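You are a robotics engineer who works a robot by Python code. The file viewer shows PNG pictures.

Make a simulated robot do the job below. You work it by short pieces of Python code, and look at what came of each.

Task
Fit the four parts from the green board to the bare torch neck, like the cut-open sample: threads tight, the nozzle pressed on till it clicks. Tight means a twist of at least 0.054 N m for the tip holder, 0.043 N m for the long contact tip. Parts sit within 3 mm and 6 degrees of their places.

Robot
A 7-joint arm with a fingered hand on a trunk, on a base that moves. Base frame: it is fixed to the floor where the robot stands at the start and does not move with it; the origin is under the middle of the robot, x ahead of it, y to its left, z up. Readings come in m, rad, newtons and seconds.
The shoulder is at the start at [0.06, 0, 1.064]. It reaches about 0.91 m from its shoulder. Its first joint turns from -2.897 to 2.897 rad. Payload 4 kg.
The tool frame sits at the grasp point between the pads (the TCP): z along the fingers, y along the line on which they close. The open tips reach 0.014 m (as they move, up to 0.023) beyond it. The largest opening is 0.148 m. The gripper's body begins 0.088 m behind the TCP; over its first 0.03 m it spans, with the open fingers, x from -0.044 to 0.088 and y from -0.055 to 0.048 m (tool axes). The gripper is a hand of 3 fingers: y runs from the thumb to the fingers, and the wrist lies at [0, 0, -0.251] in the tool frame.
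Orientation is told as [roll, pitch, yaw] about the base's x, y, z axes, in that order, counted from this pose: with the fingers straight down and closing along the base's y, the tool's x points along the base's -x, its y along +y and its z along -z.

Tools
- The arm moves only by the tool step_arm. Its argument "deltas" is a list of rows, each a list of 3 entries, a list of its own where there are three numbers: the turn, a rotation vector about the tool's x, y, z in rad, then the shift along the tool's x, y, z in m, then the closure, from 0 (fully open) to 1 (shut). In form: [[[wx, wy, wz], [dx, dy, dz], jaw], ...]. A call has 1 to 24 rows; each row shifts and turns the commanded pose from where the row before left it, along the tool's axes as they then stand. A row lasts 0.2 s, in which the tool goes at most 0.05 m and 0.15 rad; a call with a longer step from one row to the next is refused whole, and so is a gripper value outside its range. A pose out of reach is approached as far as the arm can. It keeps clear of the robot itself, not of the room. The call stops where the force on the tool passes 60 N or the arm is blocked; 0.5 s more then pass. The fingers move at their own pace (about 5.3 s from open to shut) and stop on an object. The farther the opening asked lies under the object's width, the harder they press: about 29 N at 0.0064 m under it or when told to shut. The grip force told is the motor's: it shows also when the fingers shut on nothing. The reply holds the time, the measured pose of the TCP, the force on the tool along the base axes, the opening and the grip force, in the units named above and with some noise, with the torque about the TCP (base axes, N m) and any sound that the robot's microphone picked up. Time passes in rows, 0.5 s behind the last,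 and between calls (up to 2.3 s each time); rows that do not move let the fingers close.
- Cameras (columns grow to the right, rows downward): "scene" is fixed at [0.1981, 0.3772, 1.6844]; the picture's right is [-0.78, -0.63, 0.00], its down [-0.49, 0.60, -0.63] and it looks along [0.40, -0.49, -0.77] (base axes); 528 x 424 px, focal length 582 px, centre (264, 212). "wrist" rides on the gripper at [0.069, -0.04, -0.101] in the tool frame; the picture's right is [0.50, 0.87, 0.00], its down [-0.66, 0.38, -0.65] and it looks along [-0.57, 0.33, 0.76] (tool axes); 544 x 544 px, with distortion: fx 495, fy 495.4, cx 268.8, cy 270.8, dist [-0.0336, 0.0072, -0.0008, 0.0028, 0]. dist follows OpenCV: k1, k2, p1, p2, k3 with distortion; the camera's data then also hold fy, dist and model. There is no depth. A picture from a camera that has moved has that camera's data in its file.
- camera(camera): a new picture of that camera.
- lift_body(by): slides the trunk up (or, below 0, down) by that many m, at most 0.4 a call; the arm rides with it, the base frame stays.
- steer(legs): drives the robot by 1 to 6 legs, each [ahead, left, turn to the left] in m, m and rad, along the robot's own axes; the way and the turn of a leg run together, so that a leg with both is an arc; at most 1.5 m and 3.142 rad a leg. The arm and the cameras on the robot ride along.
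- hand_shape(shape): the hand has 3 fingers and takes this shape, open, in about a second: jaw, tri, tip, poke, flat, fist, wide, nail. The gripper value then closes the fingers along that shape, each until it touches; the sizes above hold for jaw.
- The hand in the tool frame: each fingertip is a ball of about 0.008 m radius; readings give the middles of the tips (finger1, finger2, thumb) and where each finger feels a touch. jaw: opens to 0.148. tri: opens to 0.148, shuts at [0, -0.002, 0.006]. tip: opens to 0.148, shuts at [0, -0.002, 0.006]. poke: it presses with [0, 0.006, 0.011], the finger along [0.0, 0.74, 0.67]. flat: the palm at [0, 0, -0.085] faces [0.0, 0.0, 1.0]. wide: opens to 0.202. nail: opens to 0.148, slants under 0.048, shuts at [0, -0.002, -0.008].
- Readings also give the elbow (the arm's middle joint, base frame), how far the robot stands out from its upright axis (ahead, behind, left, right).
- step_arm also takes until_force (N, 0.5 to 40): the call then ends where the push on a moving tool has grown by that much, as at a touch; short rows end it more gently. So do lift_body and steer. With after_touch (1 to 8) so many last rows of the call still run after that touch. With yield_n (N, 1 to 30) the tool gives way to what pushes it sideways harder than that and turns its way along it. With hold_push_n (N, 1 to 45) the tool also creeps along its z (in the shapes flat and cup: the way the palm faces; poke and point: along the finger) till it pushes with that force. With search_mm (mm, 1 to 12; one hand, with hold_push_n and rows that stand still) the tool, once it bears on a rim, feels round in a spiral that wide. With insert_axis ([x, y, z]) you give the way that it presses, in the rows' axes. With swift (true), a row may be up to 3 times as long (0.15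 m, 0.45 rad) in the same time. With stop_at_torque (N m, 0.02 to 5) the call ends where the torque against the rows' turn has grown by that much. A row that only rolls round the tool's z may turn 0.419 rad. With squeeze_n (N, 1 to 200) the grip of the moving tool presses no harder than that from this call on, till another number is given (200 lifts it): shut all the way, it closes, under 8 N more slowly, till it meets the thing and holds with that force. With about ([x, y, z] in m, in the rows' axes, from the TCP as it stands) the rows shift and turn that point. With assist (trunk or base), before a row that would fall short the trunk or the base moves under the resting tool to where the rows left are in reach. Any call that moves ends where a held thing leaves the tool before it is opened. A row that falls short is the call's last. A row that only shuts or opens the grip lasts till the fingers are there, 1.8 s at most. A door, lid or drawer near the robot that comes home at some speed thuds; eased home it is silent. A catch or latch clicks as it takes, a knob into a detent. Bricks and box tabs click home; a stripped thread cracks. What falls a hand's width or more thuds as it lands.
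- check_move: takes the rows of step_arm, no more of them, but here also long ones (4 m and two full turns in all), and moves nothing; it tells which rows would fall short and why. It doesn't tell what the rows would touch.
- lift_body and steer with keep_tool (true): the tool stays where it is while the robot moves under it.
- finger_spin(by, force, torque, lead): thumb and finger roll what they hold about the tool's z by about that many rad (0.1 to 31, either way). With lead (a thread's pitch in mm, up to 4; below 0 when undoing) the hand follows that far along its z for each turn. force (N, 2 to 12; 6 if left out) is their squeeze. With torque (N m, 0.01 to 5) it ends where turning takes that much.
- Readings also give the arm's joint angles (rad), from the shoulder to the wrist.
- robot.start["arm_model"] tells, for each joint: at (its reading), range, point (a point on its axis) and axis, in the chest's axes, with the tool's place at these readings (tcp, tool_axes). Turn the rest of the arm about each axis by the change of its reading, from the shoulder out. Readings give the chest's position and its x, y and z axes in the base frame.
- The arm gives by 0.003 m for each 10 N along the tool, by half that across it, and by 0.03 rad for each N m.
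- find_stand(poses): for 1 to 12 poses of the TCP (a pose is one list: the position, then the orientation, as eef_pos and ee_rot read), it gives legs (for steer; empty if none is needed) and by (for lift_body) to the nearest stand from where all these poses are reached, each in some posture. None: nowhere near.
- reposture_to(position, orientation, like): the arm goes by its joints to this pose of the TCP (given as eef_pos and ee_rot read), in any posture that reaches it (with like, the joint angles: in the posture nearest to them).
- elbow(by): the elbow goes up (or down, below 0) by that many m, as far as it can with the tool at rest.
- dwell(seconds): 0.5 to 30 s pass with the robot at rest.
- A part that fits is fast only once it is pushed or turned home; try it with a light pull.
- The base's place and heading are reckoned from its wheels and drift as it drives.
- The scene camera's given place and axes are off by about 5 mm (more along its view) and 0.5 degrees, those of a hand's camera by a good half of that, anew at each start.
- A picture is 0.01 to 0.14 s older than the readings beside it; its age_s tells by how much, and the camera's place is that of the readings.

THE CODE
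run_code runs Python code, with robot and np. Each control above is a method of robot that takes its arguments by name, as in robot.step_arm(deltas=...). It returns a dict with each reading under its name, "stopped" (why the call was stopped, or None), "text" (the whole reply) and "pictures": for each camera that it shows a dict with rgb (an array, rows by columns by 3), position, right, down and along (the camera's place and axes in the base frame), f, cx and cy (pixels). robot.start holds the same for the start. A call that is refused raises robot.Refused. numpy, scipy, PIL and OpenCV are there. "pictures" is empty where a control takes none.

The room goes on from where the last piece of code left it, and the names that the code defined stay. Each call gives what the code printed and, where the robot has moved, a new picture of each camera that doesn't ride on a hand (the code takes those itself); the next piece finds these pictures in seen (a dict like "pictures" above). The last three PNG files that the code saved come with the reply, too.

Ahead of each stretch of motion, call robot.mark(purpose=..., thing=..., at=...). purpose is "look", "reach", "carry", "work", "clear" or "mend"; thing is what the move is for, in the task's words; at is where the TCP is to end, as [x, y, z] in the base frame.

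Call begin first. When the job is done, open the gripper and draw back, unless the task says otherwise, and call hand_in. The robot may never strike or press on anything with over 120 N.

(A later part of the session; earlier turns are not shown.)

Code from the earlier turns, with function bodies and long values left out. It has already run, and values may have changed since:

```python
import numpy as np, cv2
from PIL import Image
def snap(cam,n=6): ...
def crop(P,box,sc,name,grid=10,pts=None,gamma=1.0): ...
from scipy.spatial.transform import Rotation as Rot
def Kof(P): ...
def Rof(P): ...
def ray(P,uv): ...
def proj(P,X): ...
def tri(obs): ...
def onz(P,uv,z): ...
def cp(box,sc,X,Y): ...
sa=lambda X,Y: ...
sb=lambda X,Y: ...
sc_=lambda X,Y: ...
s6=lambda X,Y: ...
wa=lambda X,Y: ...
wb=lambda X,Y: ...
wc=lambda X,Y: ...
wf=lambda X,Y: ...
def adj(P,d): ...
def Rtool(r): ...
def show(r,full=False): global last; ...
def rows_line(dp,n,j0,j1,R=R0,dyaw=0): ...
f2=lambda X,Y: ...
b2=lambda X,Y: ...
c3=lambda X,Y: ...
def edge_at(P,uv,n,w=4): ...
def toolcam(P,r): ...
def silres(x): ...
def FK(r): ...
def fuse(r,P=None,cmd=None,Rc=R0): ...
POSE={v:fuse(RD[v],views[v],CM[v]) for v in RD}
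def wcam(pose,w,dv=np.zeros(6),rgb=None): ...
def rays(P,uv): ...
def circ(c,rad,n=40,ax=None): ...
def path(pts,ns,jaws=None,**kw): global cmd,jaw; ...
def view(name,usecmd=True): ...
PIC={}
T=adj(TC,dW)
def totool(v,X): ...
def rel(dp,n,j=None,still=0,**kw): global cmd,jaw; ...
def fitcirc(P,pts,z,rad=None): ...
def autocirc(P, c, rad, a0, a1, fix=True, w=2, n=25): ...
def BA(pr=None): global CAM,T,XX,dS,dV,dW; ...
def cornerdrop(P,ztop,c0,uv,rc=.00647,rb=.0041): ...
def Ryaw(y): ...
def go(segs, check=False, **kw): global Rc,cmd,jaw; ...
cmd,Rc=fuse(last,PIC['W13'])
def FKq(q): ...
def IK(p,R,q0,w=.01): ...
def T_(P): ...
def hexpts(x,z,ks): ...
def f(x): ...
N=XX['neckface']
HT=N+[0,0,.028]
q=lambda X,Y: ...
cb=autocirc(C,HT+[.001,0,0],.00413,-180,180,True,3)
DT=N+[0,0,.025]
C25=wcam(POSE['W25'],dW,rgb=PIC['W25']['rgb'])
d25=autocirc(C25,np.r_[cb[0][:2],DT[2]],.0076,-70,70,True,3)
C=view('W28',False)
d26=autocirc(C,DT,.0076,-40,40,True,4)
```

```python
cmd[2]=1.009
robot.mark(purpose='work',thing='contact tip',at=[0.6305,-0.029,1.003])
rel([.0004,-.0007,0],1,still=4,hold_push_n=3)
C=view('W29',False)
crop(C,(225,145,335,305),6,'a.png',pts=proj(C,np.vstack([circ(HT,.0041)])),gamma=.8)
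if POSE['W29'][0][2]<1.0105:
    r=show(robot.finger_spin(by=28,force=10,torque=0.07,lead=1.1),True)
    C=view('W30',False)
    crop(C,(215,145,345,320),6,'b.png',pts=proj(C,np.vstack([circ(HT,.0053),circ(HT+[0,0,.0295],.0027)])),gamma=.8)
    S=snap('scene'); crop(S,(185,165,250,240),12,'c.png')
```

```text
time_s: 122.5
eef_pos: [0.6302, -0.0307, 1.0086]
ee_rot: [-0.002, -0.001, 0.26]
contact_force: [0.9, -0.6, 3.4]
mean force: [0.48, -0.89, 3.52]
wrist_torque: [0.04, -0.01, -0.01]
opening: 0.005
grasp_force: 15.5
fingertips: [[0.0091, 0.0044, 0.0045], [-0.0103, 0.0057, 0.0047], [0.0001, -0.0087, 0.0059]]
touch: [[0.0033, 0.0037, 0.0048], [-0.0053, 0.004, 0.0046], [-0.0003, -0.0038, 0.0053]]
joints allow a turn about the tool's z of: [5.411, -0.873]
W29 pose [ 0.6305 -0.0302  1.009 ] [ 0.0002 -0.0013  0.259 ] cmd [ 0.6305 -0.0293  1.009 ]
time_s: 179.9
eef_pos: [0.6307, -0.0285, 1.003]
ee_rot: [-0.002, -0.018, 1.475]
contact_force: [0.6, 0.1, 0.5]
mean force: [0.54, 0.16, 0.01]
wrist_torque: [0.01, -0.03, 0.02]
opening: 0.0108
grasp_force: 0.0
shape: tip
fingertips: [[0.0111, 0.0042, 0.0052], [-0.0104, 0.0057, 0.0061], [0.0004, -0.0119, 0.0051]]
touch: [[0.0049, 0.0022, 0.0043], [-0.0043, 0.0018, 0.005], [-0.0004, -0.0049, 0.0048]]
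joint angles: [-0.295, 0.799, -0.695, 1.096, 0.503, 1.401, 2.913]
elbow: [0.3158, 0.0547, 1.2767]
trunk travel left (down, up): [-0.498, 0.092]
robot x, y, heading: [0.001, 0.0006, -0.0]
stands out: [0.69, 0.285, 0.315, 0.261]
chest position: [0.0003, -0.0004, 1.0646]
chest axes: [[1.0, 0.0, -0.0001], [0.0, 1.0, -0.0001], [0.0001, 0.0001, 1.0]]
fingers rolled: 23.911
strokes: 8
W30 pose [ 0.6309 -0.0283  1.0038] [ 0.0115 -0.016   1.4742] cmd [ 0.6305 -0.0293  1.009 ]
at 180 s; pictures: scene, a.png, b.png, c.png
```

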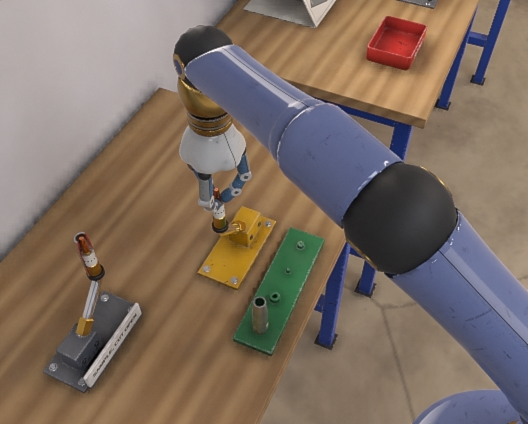

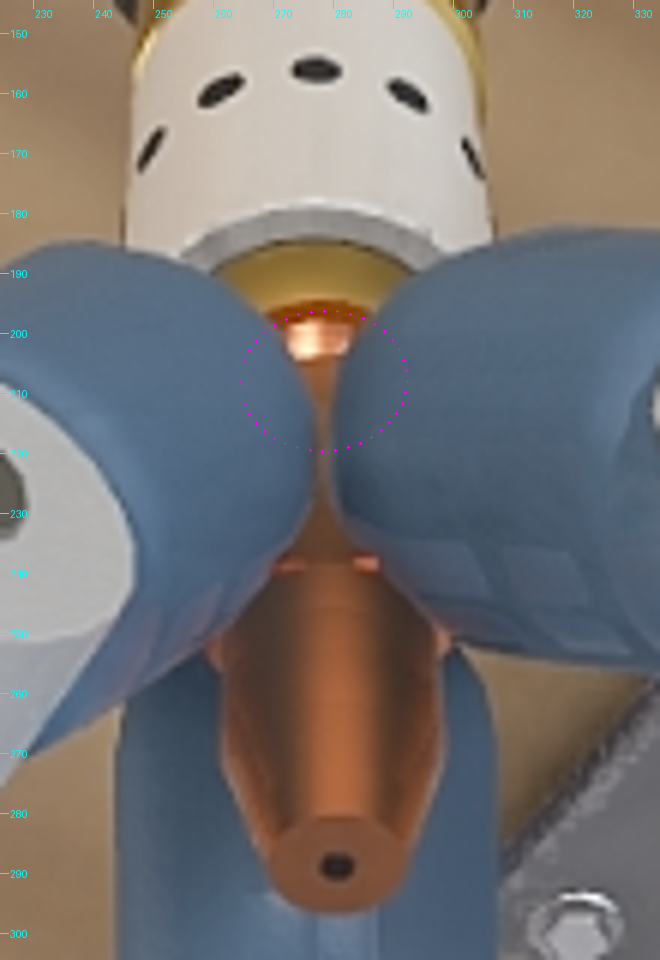

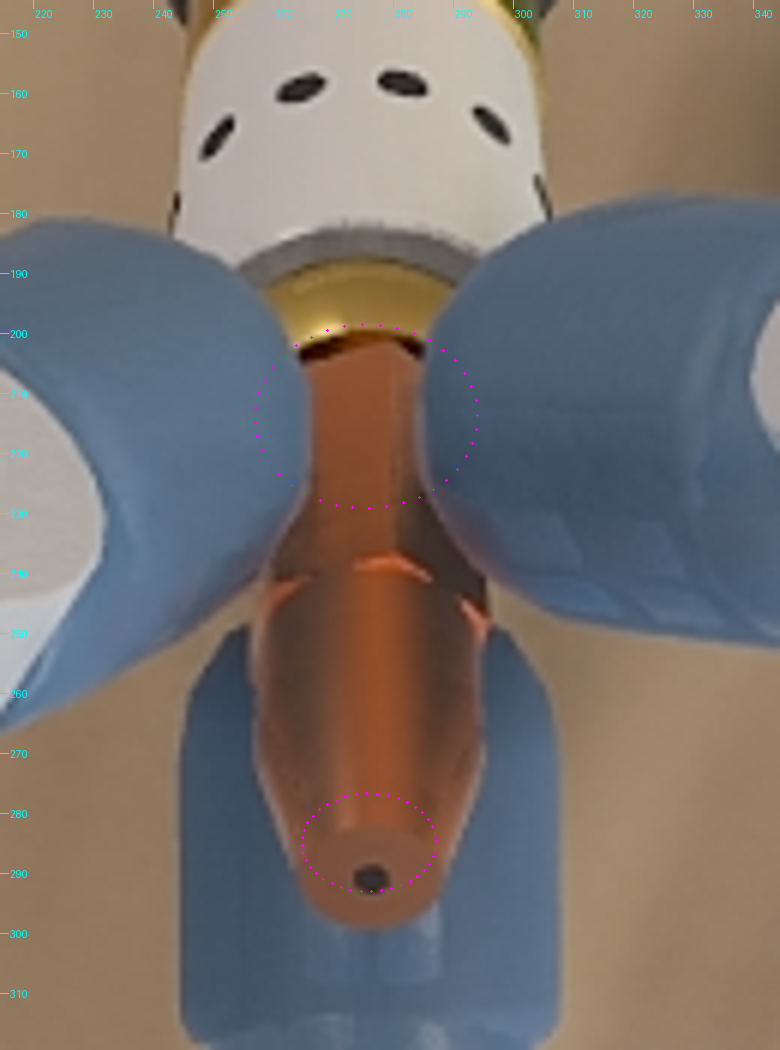

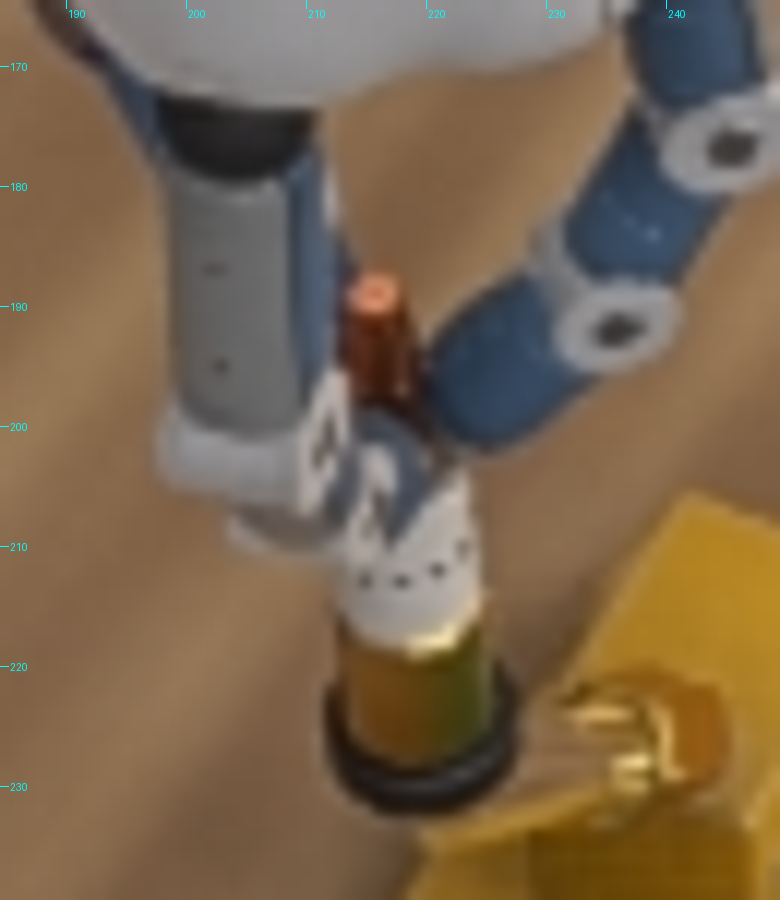

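```python
r=show(robot.finger_spin(by=22,force=10,torque=0.07,lead=0.8),True)
C=view('W31',False)
crop(C,(215,145,345,320),6,'b.png',pts=proj(C,np.vstack([circ(HT,.0053),circ(HT+[0,0,.0295],.0027)])),gamma=.8)
S=snap('scene'); crop(S,(185,165,250,240),12,'c.png')
```

```text
time_s: 216.8
eef_pos: [0.6295, -0.0281, 1.0008]
ee_rot: [-0.012, 0.011, 3.017]
contact_force: [-0.7, 0.5, 0.1]
mean force: [-0.42, -0.07, 0.26]
wrist_torque: [0.01, -0.01, -0.02]
opening: 0.0163
grasp_force: 0.0
shape: tip
fingertips: [[0.014, 0.0074, 0.0047], [-0.0127, 0.0077, 0.0061], [-0.0005, -0.0166, 0.0067]]
joint angles: [-0.134, 0.724, -0.349, 1.122, 0.25, 1.323, 1.503]
elbow: [0.3072, 0.0227, 1.2946]
trunk travel left (down, up): [-0.498, 0.092]
robot x, y, heading: [0.001, 0.0006, -0.0]
stands out: [0.727, 0.285, 0.315, 0.261]
chest position: [0.0003, -0.0003, 1.0646]
chest axes: [[1.0, 0.0, -0.0001], [0.0, 1.0, -0.0001], [0.0001, 0.0001, 1.0]]
fingers rolled: 4.73
strokes: 5
stopped: the twist at the wrist rose to the torque asked for
W31 pose [ 0.6297 -0.0281  1.0009] [-0.0184 -0.0174  3.017 ] cmd [ 0.6305 -0.0293  1.009 ]
at 217 s; pictures: scene, b.png, c.png
```

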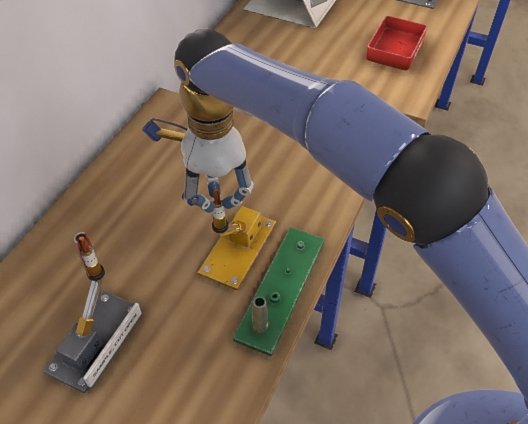

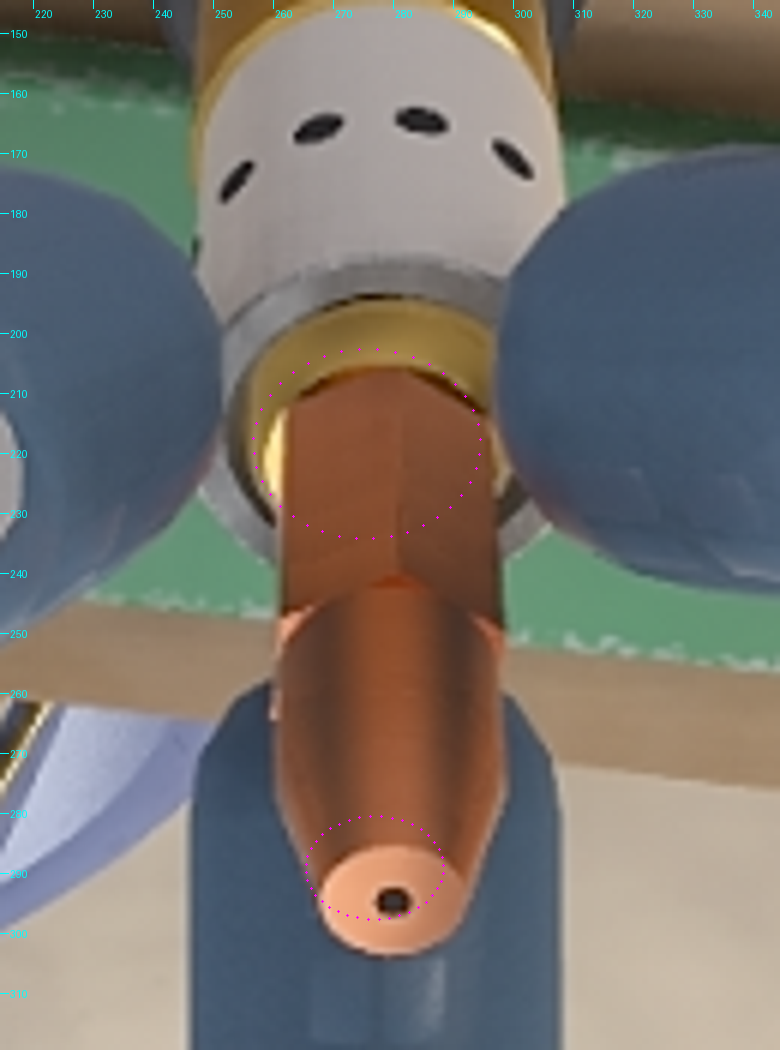

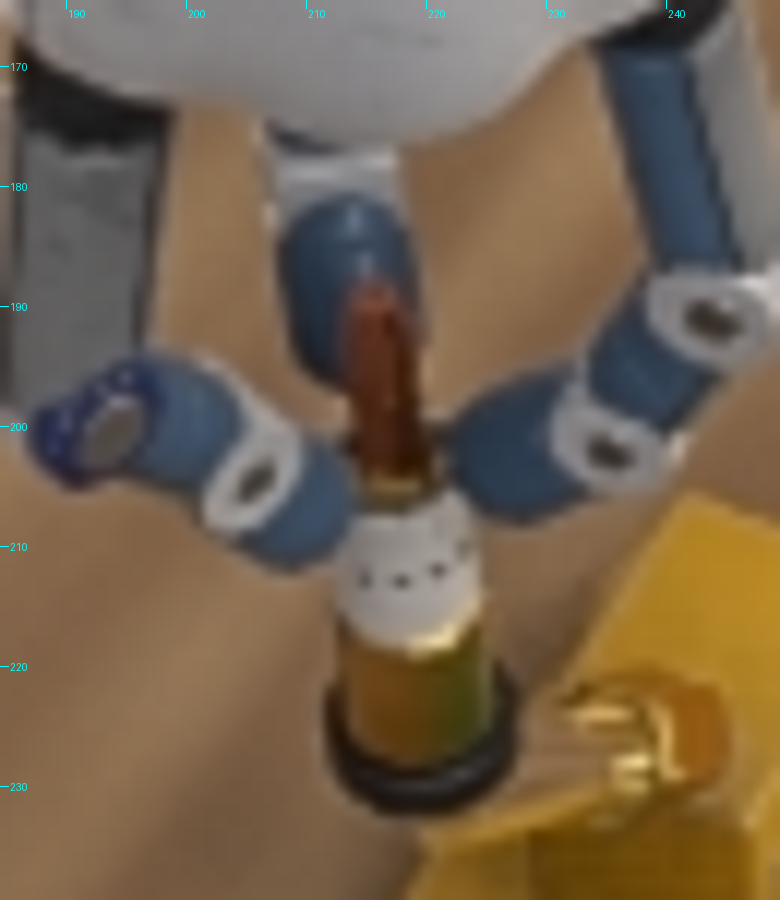

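```python
C30=wcam(POSE['W30'],dW,rgb=PIC['W30']['rgb']); C31=C; C21=wcam(POSE['W21'],dW,rgb=PIC['W21']['rgb']); C29=wcam(POSE['W29'],dW,rgb=PIC['W29']['rgb'])
a=crop(C31,(250,185,305,225),20,None,gamma=.6,grid=5); b=crop(C30,(248,180,303,220),20,None,gamma=.6,grid=5)
im=Image.new('RGB',(a.width,a.height*2)); im.paste(a,(0,0)); im.paste(b,(0,a.height)); im.save('a.png')
print('holder face radius',autocirc(CAM['W11'],XX['htop1'],.0053,-180,180,False,2,50))
for nm,P,uv in(('W29',C29,(280.5,288.7)),('W30',C30,(276.4,290.9)),('W31',C31,(280,294.8))):
    c,_,s=autocirc(P,onz(P,uv,HT[2]+.03),.0007,-180,180,True,2); u=proj(P,c)[0]
    e,_,s=autocirc(P,np.r_[c[:2],HT[2]],.0053,-35,35,True,2.5)
    zs=np.arange(HT[2]+.027,HT[2]+.037,.00005); dd=np.array([np.linalg.norm(onz(P,u,z)[:2]-e[:2]) for z in zs]); print(nm,u,e,s,'top above holder',zs[dd.argmin()]-HT[2],dd.min())
crop(C31,(250,225,310,310),12,'b.png',gamma=.7,grid=5)
crop(C21,(242,175,302,290),10,'c.png',gamma=.6,grid=5)
```

```text
holder face radius (array([ 0.6304, -0.0284,  0.9913]), np.float64(0.00548784088202179), np.float64(7.853499598445285e-05))
W29 [280.7623 289.0333] [ 0.6331 -0.0253  0.989 ] 0.00040225177338185303 top above holder 0.030750000000007938 0.0002598999381685726
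W30 [276.4179 291.121 ] [ 0.6298 -0.0272  0.989 ] 0.00017780416998793575 top above holder 0.030300000000006988 6.172477034137726e-05
W31 [280.0838 294.8065] [ 0.6301 -0.0293  0.989 ] 3.9745581774209075e-05 top above holder 0.03060000000000762 4.347977140093996e-05
at 217 s; pictures: a.png, b.png, c.png
```

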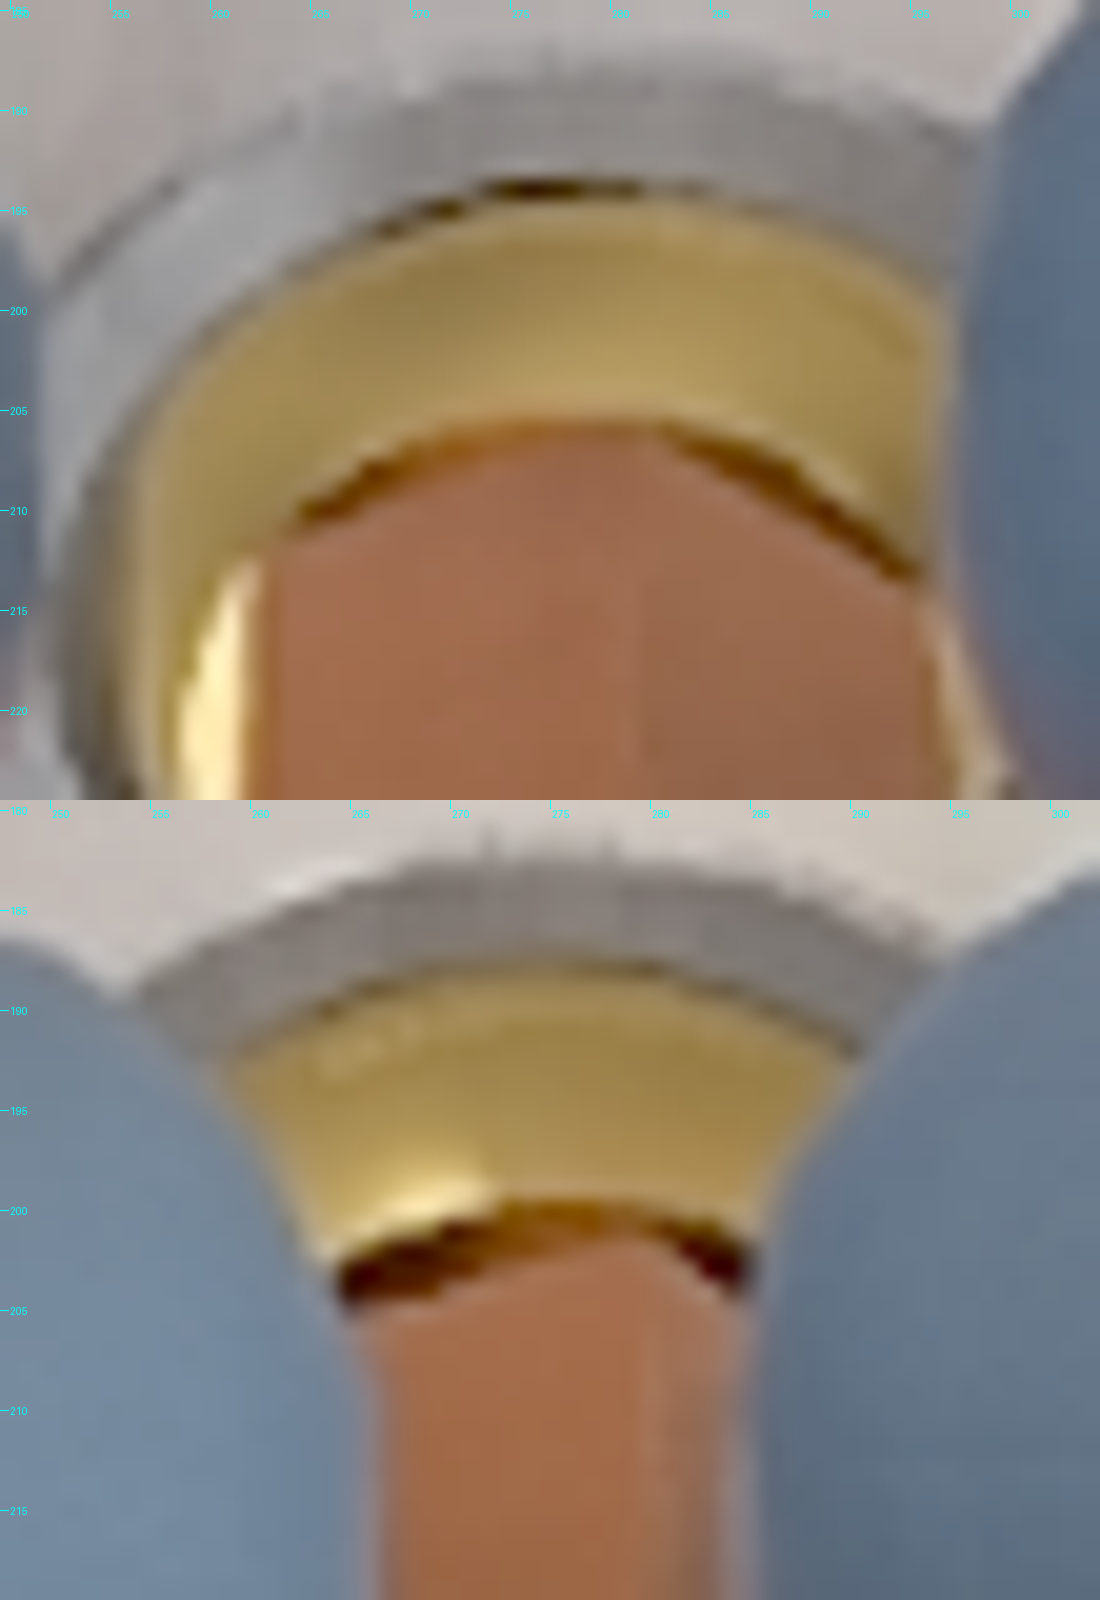

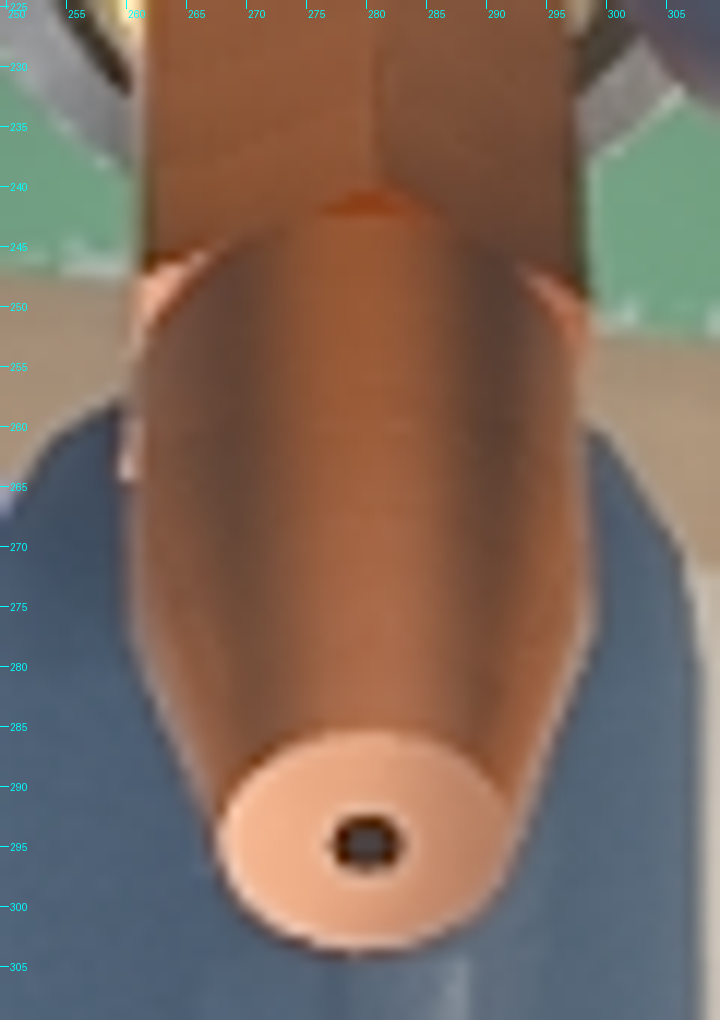

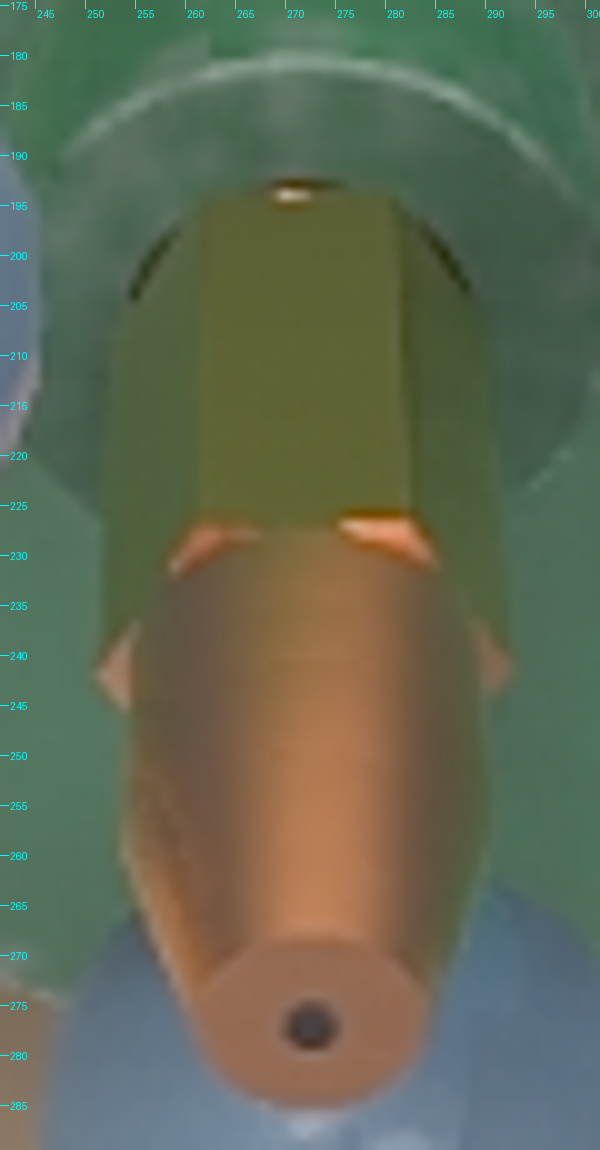

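```python
cmd,Rc=POSE['W31'][0].copy(),POSE['W31'][1].copy(); jaw=.885
robot.mark(purpose='clear',thing='contact tip',at=[0.63,-0.028,1.044])
go([([.6302,-.0281,1.044],4,.80,Ryaw(3.017))])
C=view('W32'); crop(C,(215,70,345,240),6,'a.png',gamma=.8)
robot.mark(purpose='reach',thing='nozzle',at=[0.5035,0.0259,0.862])
segs=[([.575,-.004,1.035],3,.75,None),([.52,.019,.985],3,.73,None),([.5035,.0259,.925],4,.73,None)]
go(segs,check=True); go(segs)
C=view('W33'); nz=XX['noz']; print(last['joint angles'],last['elbow'])
print(autocirc(C,nz,.0085,-180,180,False,5,40))
crop(C,(215,40,345,240),5,'b.png',pts=proj(C,np.vstack([circ(nz,.0105),circ(nz-[0,0,.084],.0125),circ(nz-[0,0,.03],.0125)])),gamma=.8)
```

```text
time_s: 218.1
eef_pos: [0.6306, -0.0275, 1.0447]
ee_rot: [0.001, 0.0, 3.017]
contact_force: [0.4, 0.6, -1.2]
wrist_torque: [0.02, -0.01, -0.01]
opening: 0.031
grasp_force: 0.0
fingertips: [[0.0201, 0.0121, 0.0049], [-0.0199, 0.0125, 0.0057], [-0.0005, -0.0221, 0.0067]]
joints allow a turn about the tool's z of: [1.571, -4.887]
W32 pose [ 0.6304 -0.0278  1.045 ] [0.0009 0.0005 3.0169] cmd [ 0.6302 -0.0281  1.044 ]
every row is in reach
fingertips at the last pose, as now bent (base frame): [[0.522, 0.011, 0.92], [0.482, 0.016, 0.919], [0.506, 0.048, 0.919]]
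time_s: 220.5
eef_pos: [0.5026, 0.0252, 0.9245]
ee_rot: [0.001, -0.002, 3.017]
contact_force: [-0.9, 0.1, 0.6]
wrist_torque: [-0.02, -0.01, 0.0]
opening: 0.04
grasp_force: 0.0
fingertips: [[0.0244, 0.0135, 0.0055], [-0.0241, 0.014, 0.0053], [-0.0007, -0.0283, 0.006]]
joints allow a turn about the tool's z of: [2.094, -5.585]
W33 pose [0.5028 0.0252 0.9253] [0.0021 0.0006 3.0171] cmd [0.5035 0.0259 0.925 ]
[-0.333, 0.445, -0.346, 1.843, 0.19, 0.887, 1.592] [0.2273, 0.0451, 1.351]
(array([0.5036, 0.025 , 0.8973]), np.float64(0.008099456813492886), np.float64(0.0004474117701565948))
at 221 s; pictures: scene, a.png, b.png
```

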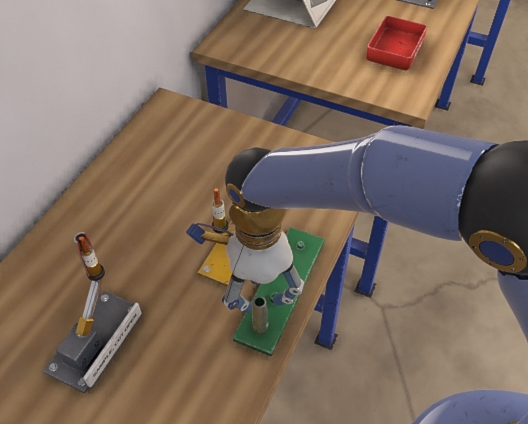

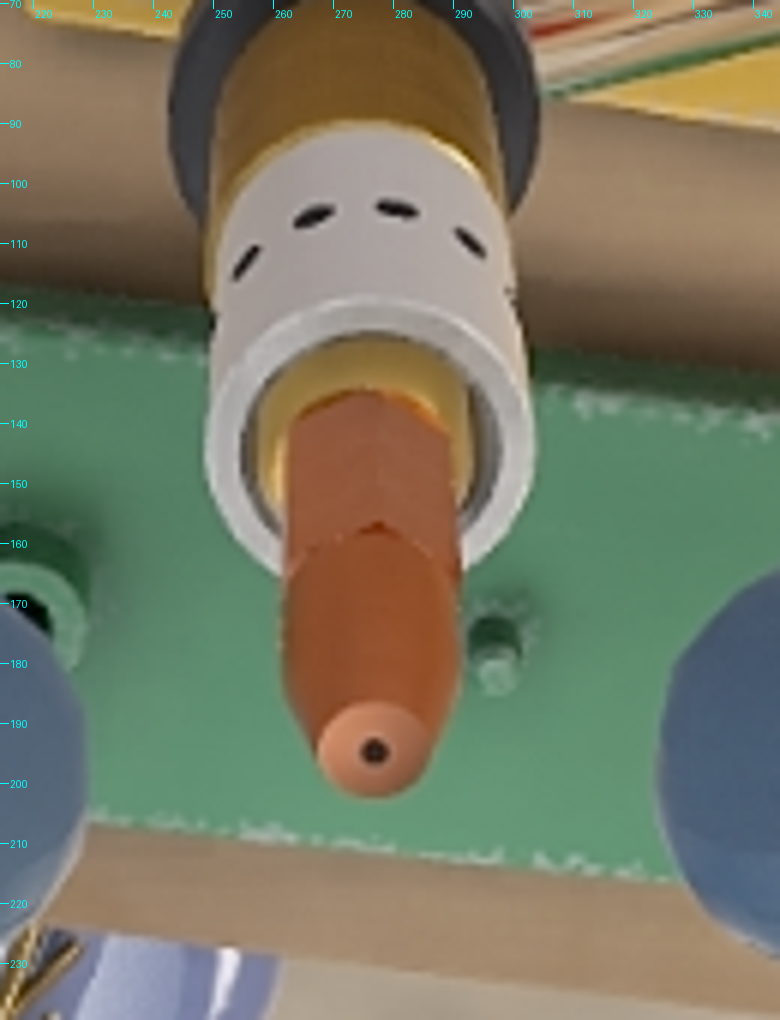

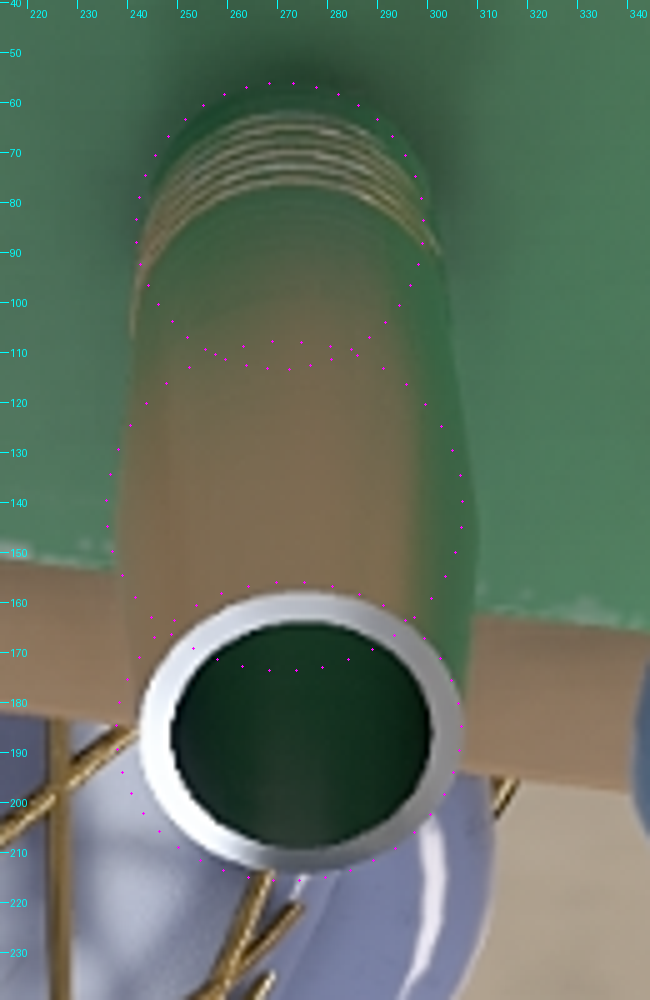

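```python
c33=autocirc(C,[.5036,.025,nz[2]],.008,-180,180,False,2,40); print(c33)
go([([.5036,.0259,.862],6,.75,None)])
C=view('W34')
c34=autocirc(C,c33[0],c33[1],-180,180,True,3.5,40); c34=autocirc(C,c34[0],c33[1],-180,180,False,2.5,40); print(c34,totool('W34',c34[0]))
nz2=c34[0]
crop(C,(190,110,360,420),3.6,'b.png',pts=proj(C,np.vstack([circ(nz2,c34[1]),circ(nz2-[0,0,.084],.0125),circ(nz2-[0,0,.028],.0125)])),gamma=.8)
```

```text
(array([0.5038, 0.0251, 0.8973]), np.float64(0.007976891148392267), np.float64(3.651196642651916e-05))
time_s: 222.2
eef_pos: [0.5029, 0.025, 0.8616]
ee_rot: [0.001, -0.002, 3.017]
contact_force: [0.0, -0.1, 0.6]
wrist_torque: [-0.01, -0.02, 0.0]
opening: 0.0386
grasp_force: 0.0
fingertips: [[0.0227, 0.0141, 0.0054], [-0.023, 0.0135, 0.0056], [-0.0007, -0.0275, 0.0059]]
joints allow a turn about the tool's z of: [2.094, -5.585]
W34 pose [0.5032 0.0254 0.8623] [0.0014 0.0002 3.017 ] cmd [0.5036 0.0259 0.862 ]
(array([0.5034, 0.0248, 0.8973]), np.float64(0.008039118173229115), np.float64(2.8373428877375797e-05)) [ 0.0002  0.0005 -0.035 ]
at 222 s; pictures: scene, b.png
```

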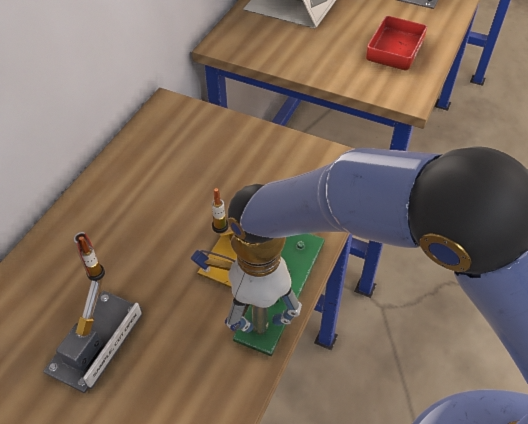

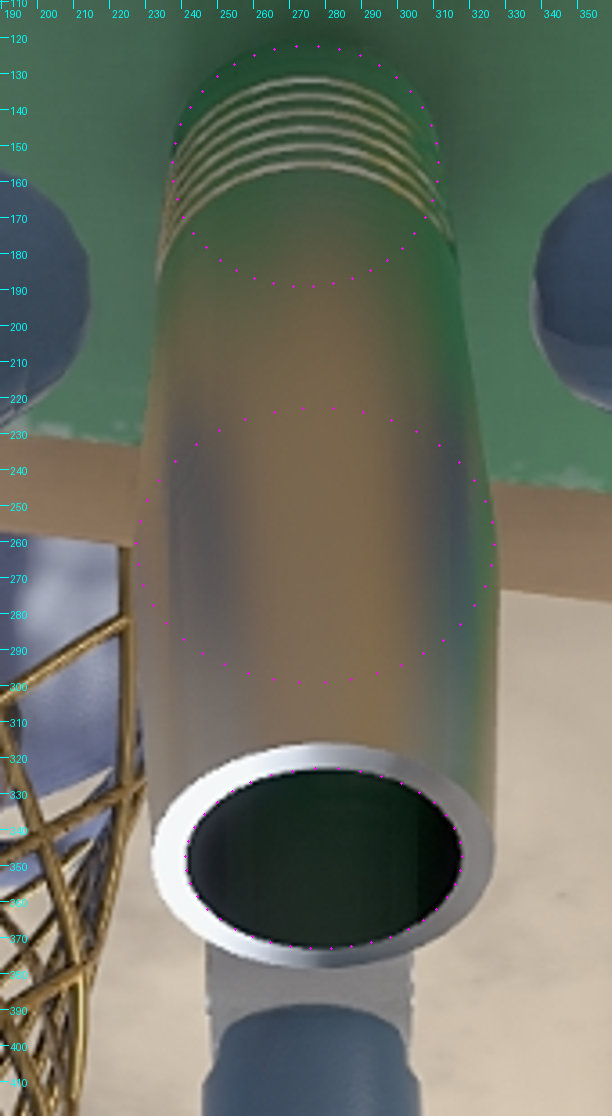

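```python
C34=C
go([(cmd.copy(),1,1,None),(cmd.copy(),3,1,None)],squeeze_n=10)
C=view('W35')
c35=autocirc(C,c34[0],c34[1],-180,180,True,3.5,40); c35=autocirc(C,c35[0],c34[1],-180,180,False,2.5,40); print(c35,totool('W35',c35[0]))
crop(C,(190,110,360,420),3.6,'b.png',pts=proj(C34,np.vstack([circ(nz2,c34[1]),circ(nz2-[0,0,.084],.0125)])),gamma=.8)
```

```text
time_s: 224.3
eef_pos: [0.5031, 0.025, 0.8614]
ee_rot: [0.001, -0.002, 3.017]
contact_force: [-0.5, 0.6, 0.0]
mean force: [0.19, 0.17, 0.02]
wrist_torque: [0.02, 0.01, -0.03]
opening: 0.0208
grasp_force: 9.9
fingertips: [[0.0165, 0.009, 0.0046], [-0.0149, 0.0086, 0.0048], [-0.0001, -0.0172, 0.0062]]
touch: [[0.011, 0.0074, 0.0054], [-0.0107, 0.0055, 0.0051], [0.0002, -0.0115, 0.0056]]
joints allow a turn about the tool's z of: [2.094, -5.585]
W35 pose [0.5033 0.0254 0.8621] [0.0013 0.0002 3.017 ] cmd [0.5036 0.0259 0.862 ]
(array([0.5028, 0.0241, 0.8973]), np.float64(0.008077736604961099), np.float64(3.37249307638303e-05)) [-0.0004  0.0014 -0.0352]
at 224 s; pictures: scene, b.png
```

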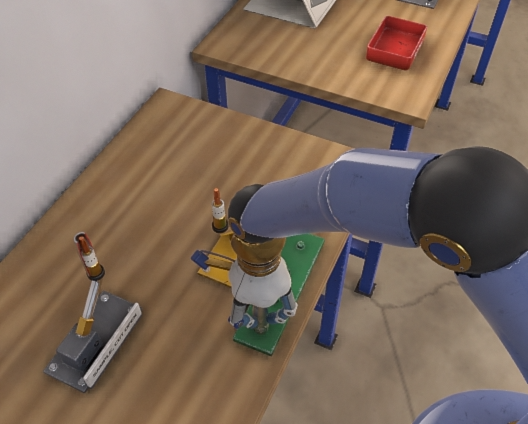

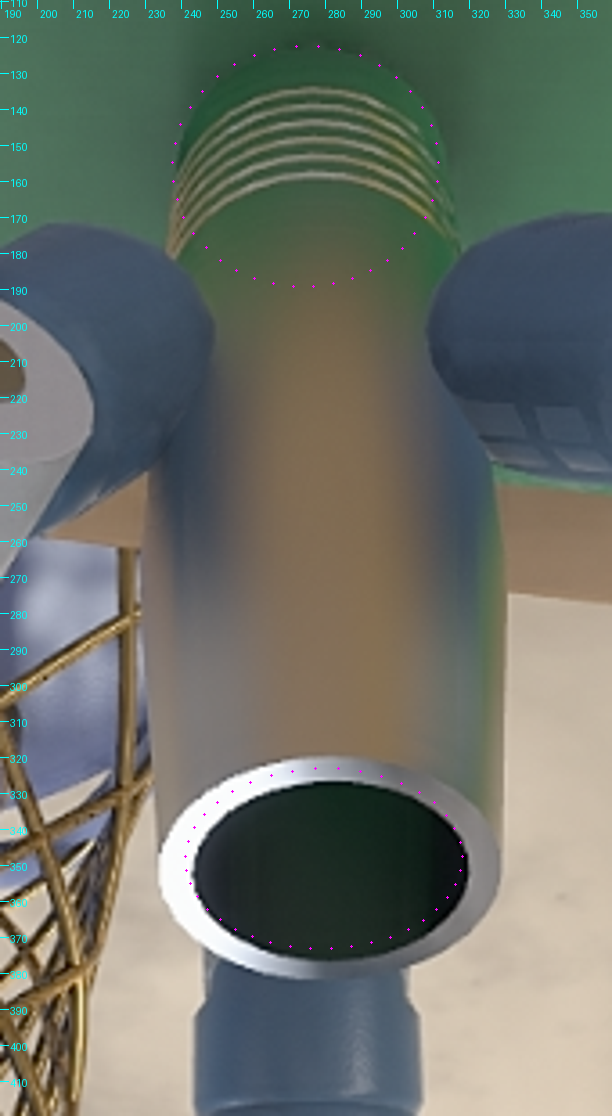

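```python
C32=wcam(POSE['W32'],dW,rgb=PIC['W32']['rgb']); TT=HT+[0,0,.0303]; print(onz(C32,cp((215,70),6,374,751),TT[2]))
robot.mark(purpose='carry',thing='nozzle',at=[0.631,-0.0275,0.99])
segs=[([.5036,.0259,.90],4,1,None),([.512,.022,1.0],3,1,None),([.555,.004,1.075],3,1,None),([.6314,-.0272,1.088],4,1,None)]
go(segs,check=True); go(segs,squeeze_n=28)
C=view('W36'); print(last['joint angles'],last['elbow'])
def nozpose(C,zt=-.0352):
    TP=T_(C)
    a=autocirc(TP,[-.0004,.0014,zt],.00805,-180,180,True,4,40); a=autocirc(TP,a[0],.00805,-180,180,False,2.5,40)
    return a
a=nozpose(C); print('top',a); b=autocirc(T_(C),a[0]+[0,0,.084],.0125,-60,60,True,4); print('bottom',b)
crop(C,(190,20,360,400),3,'a.png',pts=np.vstack([proj(T,np.vstack([circ(a[0],a[1]),circ(b[0],b[1])])),proj(C,np.vstack([circ(TT,.0027),circ(DT,.0096)]))]),gamma=.8)
S=snap('scene'); crop(S,(180,120,255,240),9,'b.png')
```

```text
[ 0.6306 -0.0289  1.0193]
every row is in reach
fingertips at the last pose, as now bent (base frame): [[0.646, -0.038, 1.083], [0.615, -0.034, 1.083], [0.633, -0.011, 1.082]]
time_s: 227.6
eef_pos: [0.6301, -0.028, 1.0864]
ee_rot: [0.003, -0.004, 3.017]
contact_force: [-0.9, 0.4, -1.3]
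wrist_torque: [-0.02, -0.01, -0.01]
opening: 0.0207
grasp_force: 27.9
fingertips: [[0.0158, 0.0079, 0.0057], [-0.0149, 0.0086, 0.0048], [0.0002, -0.0158, 0.0052]]
touch: [[0.0109, 0.0073, 0.0058], [-0.0112, 0.0056, 0.0051], [0.0006, -0.0107, 0.0046]]
joints allow a turn about the tool's z of: [1.571, -4.887]
W36 pose [ 0.6304 -0.0278  1.0873] [0.0044 0.0004 3.0168] cmd [ 0.6314 -0.0272  1.088 ]
[-0.105, 0.738, -0.363, 0.826, 0.243, 1.613, 1.536] [0.3119, 0.0144, 1.2901]
top (array([-0.0013,  0.0021, -0.0352]), np.float64(0.008157952544536435), np.float64(3.739443624096739e-05))
bottom (array([-0.0001,  0.0014,  0.0488]), np.float64(0.012427795692356582), np.float64(0.0004945044351362148))
at 228 s; pictures: scene, a.png, b.png
```

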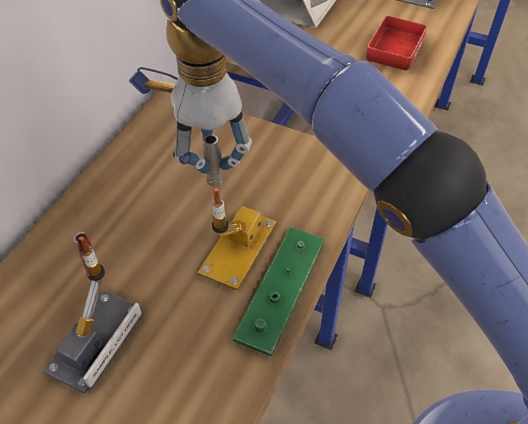

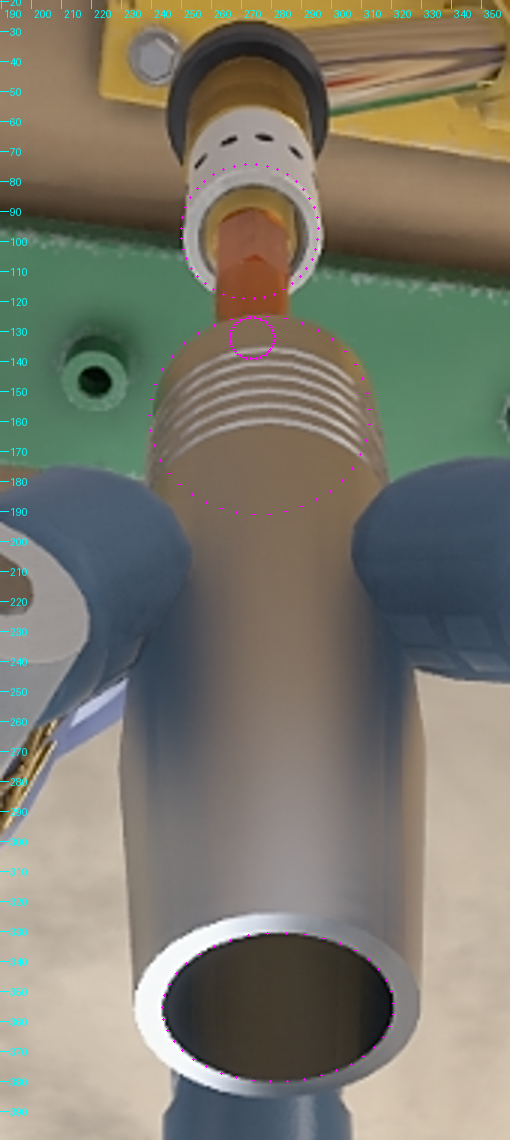

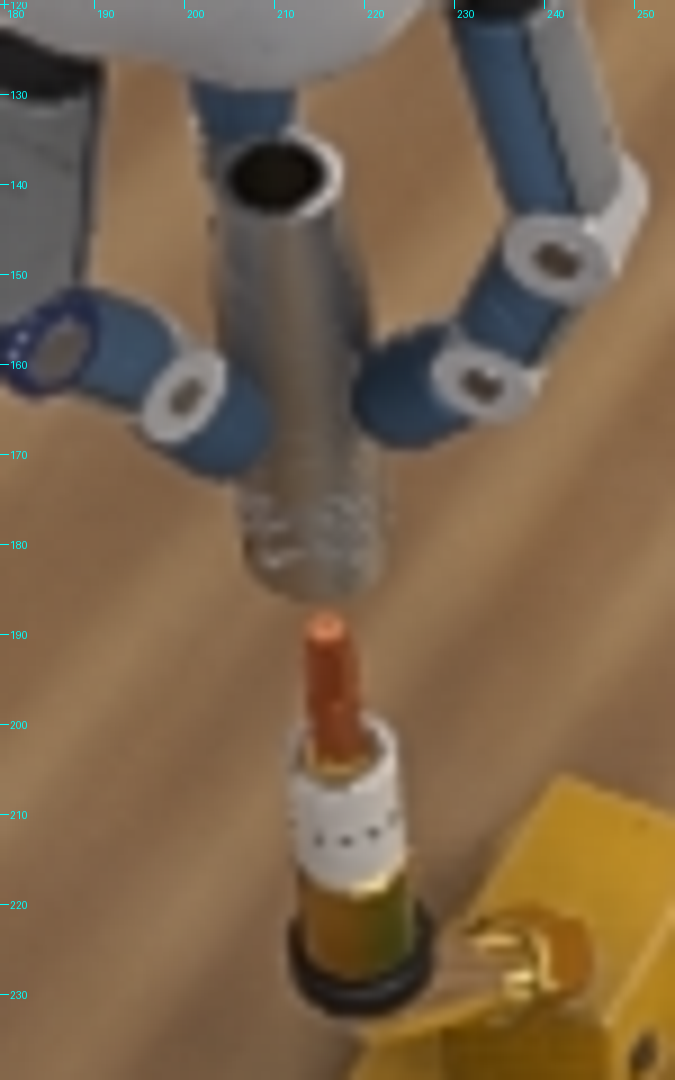

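```python
d36=autocirc(C,DT,.0076,-90,90,True,3); print(d36,totool('W36',d36[0]))
Rl=Rot.from_rotvec([-.001,-.002,0]).as_matrix()@Rc
go([([.6312,-.0274,1.040],5,1,Rl)])
C=view('W37')
a=nozpose(C); print('top',a); b=autocirc(T_(C),b[0],.0125,-45,45,True,2.5); print('bottom',b)
RG=XX['ring']
crop(C,(220,55,330,200),7,'a.png',pts=np.vstack([proj(T,circ(b[0],b[1])),proj(C,np.vstack([circ(N,.0096),circ(RG,.0101),circ(DT,.0096)]))]),gamma=.8)
S=snap('scene'); crop(S,(180,140,255,240),9,'b.png')
```

```text
(array([ 0.6301, -0.029 ,  0.986 ]), np.float64(0.007611972255049014), np.float64(4.80274410790575e-05)) [0.0001 0.0012 0.1013]
time_s: 229.0
eef_pos: [0.6323, -0.0267, 1.0399]
ee_rot: [0.003, -0.002, 3.017]
contact_force: [0.5, -0.3, -0.9]
wrist_torque: [-0.02, -0.03, 0.0]
opening: 0.0207
grasp_force: 27.9
fingertips: [[0.0158, 0.0079, 0.0057], [-0.014, 0.0079, 0.0047], [0.0002, -0.0158, 0.0052]]
touch: [[0.0113, 0.0066, 0.0055], [-0.0106, 0.0067, 0.0051], [-0.0004, -0.0108, 0.0051]]
joints allow a turn about the tool's z of: [1.571, -4.887]
W37 pose [ 0.6316 -0.0268  1.0405] [0.0012 0.0016 3.0173] cmd [ 0.6312 -0.0274  1.04  ]
top (array([-0.0012,  0.0021, -0.0352]), np.float64(0.008146344966970342), np.float64(3.779039691445948e-05))
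bottom (array([0.0003, 0.0017, 0.0488]), np.float64(0.012506330683707288), np.float64(0.00014819105617877722))
at 229 s; pictures: scene, a.png, b.png
```

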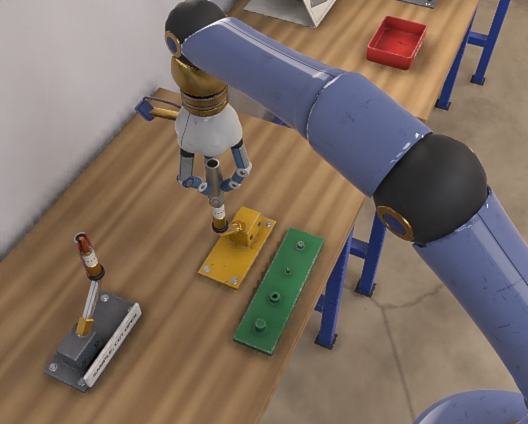

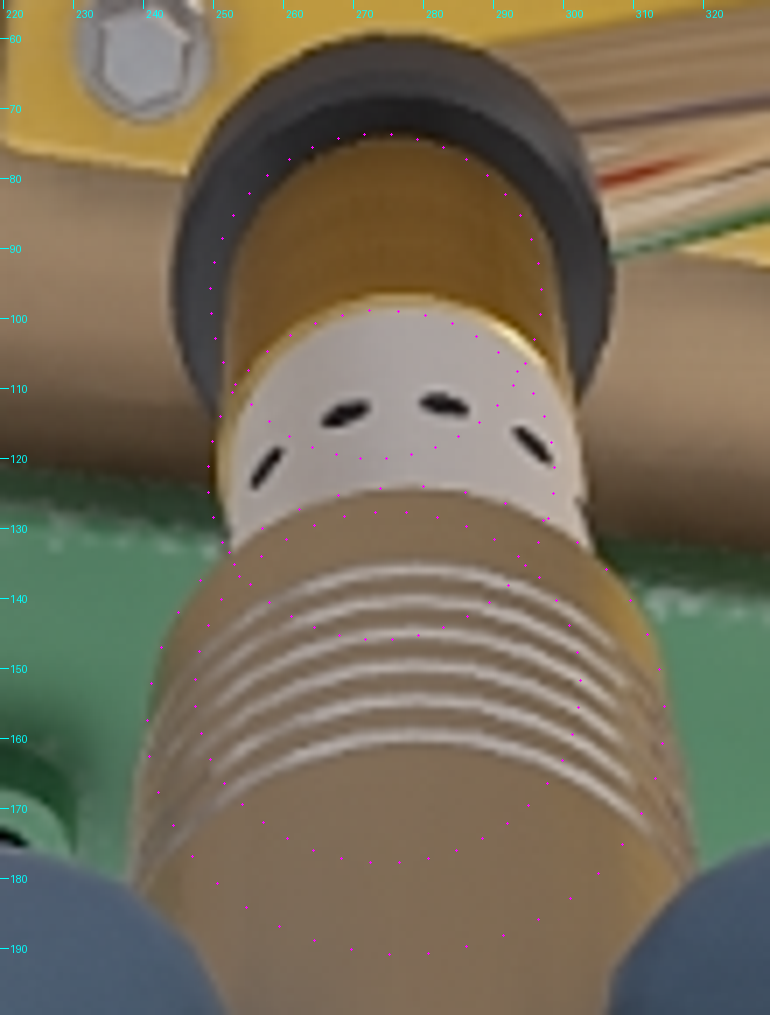

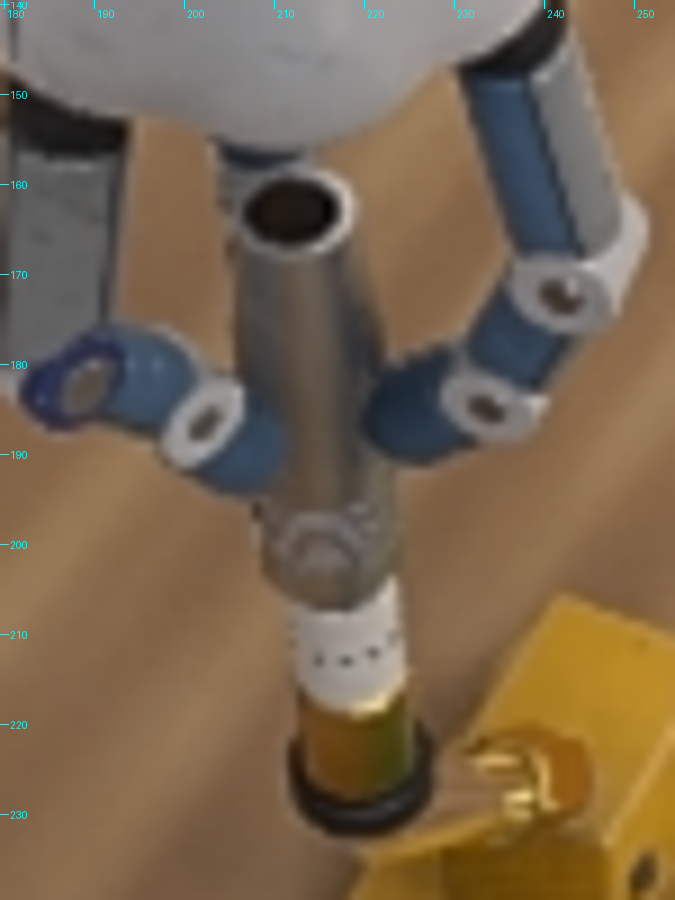

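```python
go([([.6308,-.0279,1.038],1,1,None),([.6308,-.0279,1.032],4,1,None),([.6308,-.0279,1.014],4,1,None),([.6308,-.0279,.984],12,1,None)],until_force=6)
C=view('W38',False)
a=nozpose(C); print('top',a)
crop(C,(190,60,360,400),3.3,'a.png',pts=np.vstack([proj(T,circ(b[0],b[1])),proj(C,np.vstack([circ(RG,.0101)]))]),gamma=.8)
S=snap('scene'); crop(S,(180,150,255,245),9,'b.png')
```

```text
time_s: 233.2
eef_pos: [0.6295, -0.0287, 0.9968]
ee_rot: [0.001, -0.004, 3.017]
contact_force: [-0.8, 1.0, -5.4]
wrist_torque: [0.01, 0.02, -0.02]
opening: 0.0208
grasp_force: 27.9
fingertips: [[0.0158, 0.0079, 0.0057], [-0.0143, 0.0078, 0.0044], [0.0002, -0.0158, 0.0052]]
touch: [[0.0107, 0.0067, 0.0051], [-0.0104, 0.0055, 0.0057], [-0.0002, -0.0112, 0.0052]]
joints allow a turn about the tool's z of: [1.745, -4.887]
stopped in row 18: the force on the tool changed by as much as was asked; the commanded pose now lies on the row's line, as far along as the tool got
W38 pose [ 0.6306 -0.0284  0.9968] [ 0.0053 -0.0001  3.0167] cmd [ 0.6308 -0.0279  0.984 ]
top (array([-0.0002,  0.0021, -0.0352]), np.float64(0.008183742989651537), np.float64(5.961049766758163e-05))
at 233 s; pictures: scene, a.png, b.png
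```

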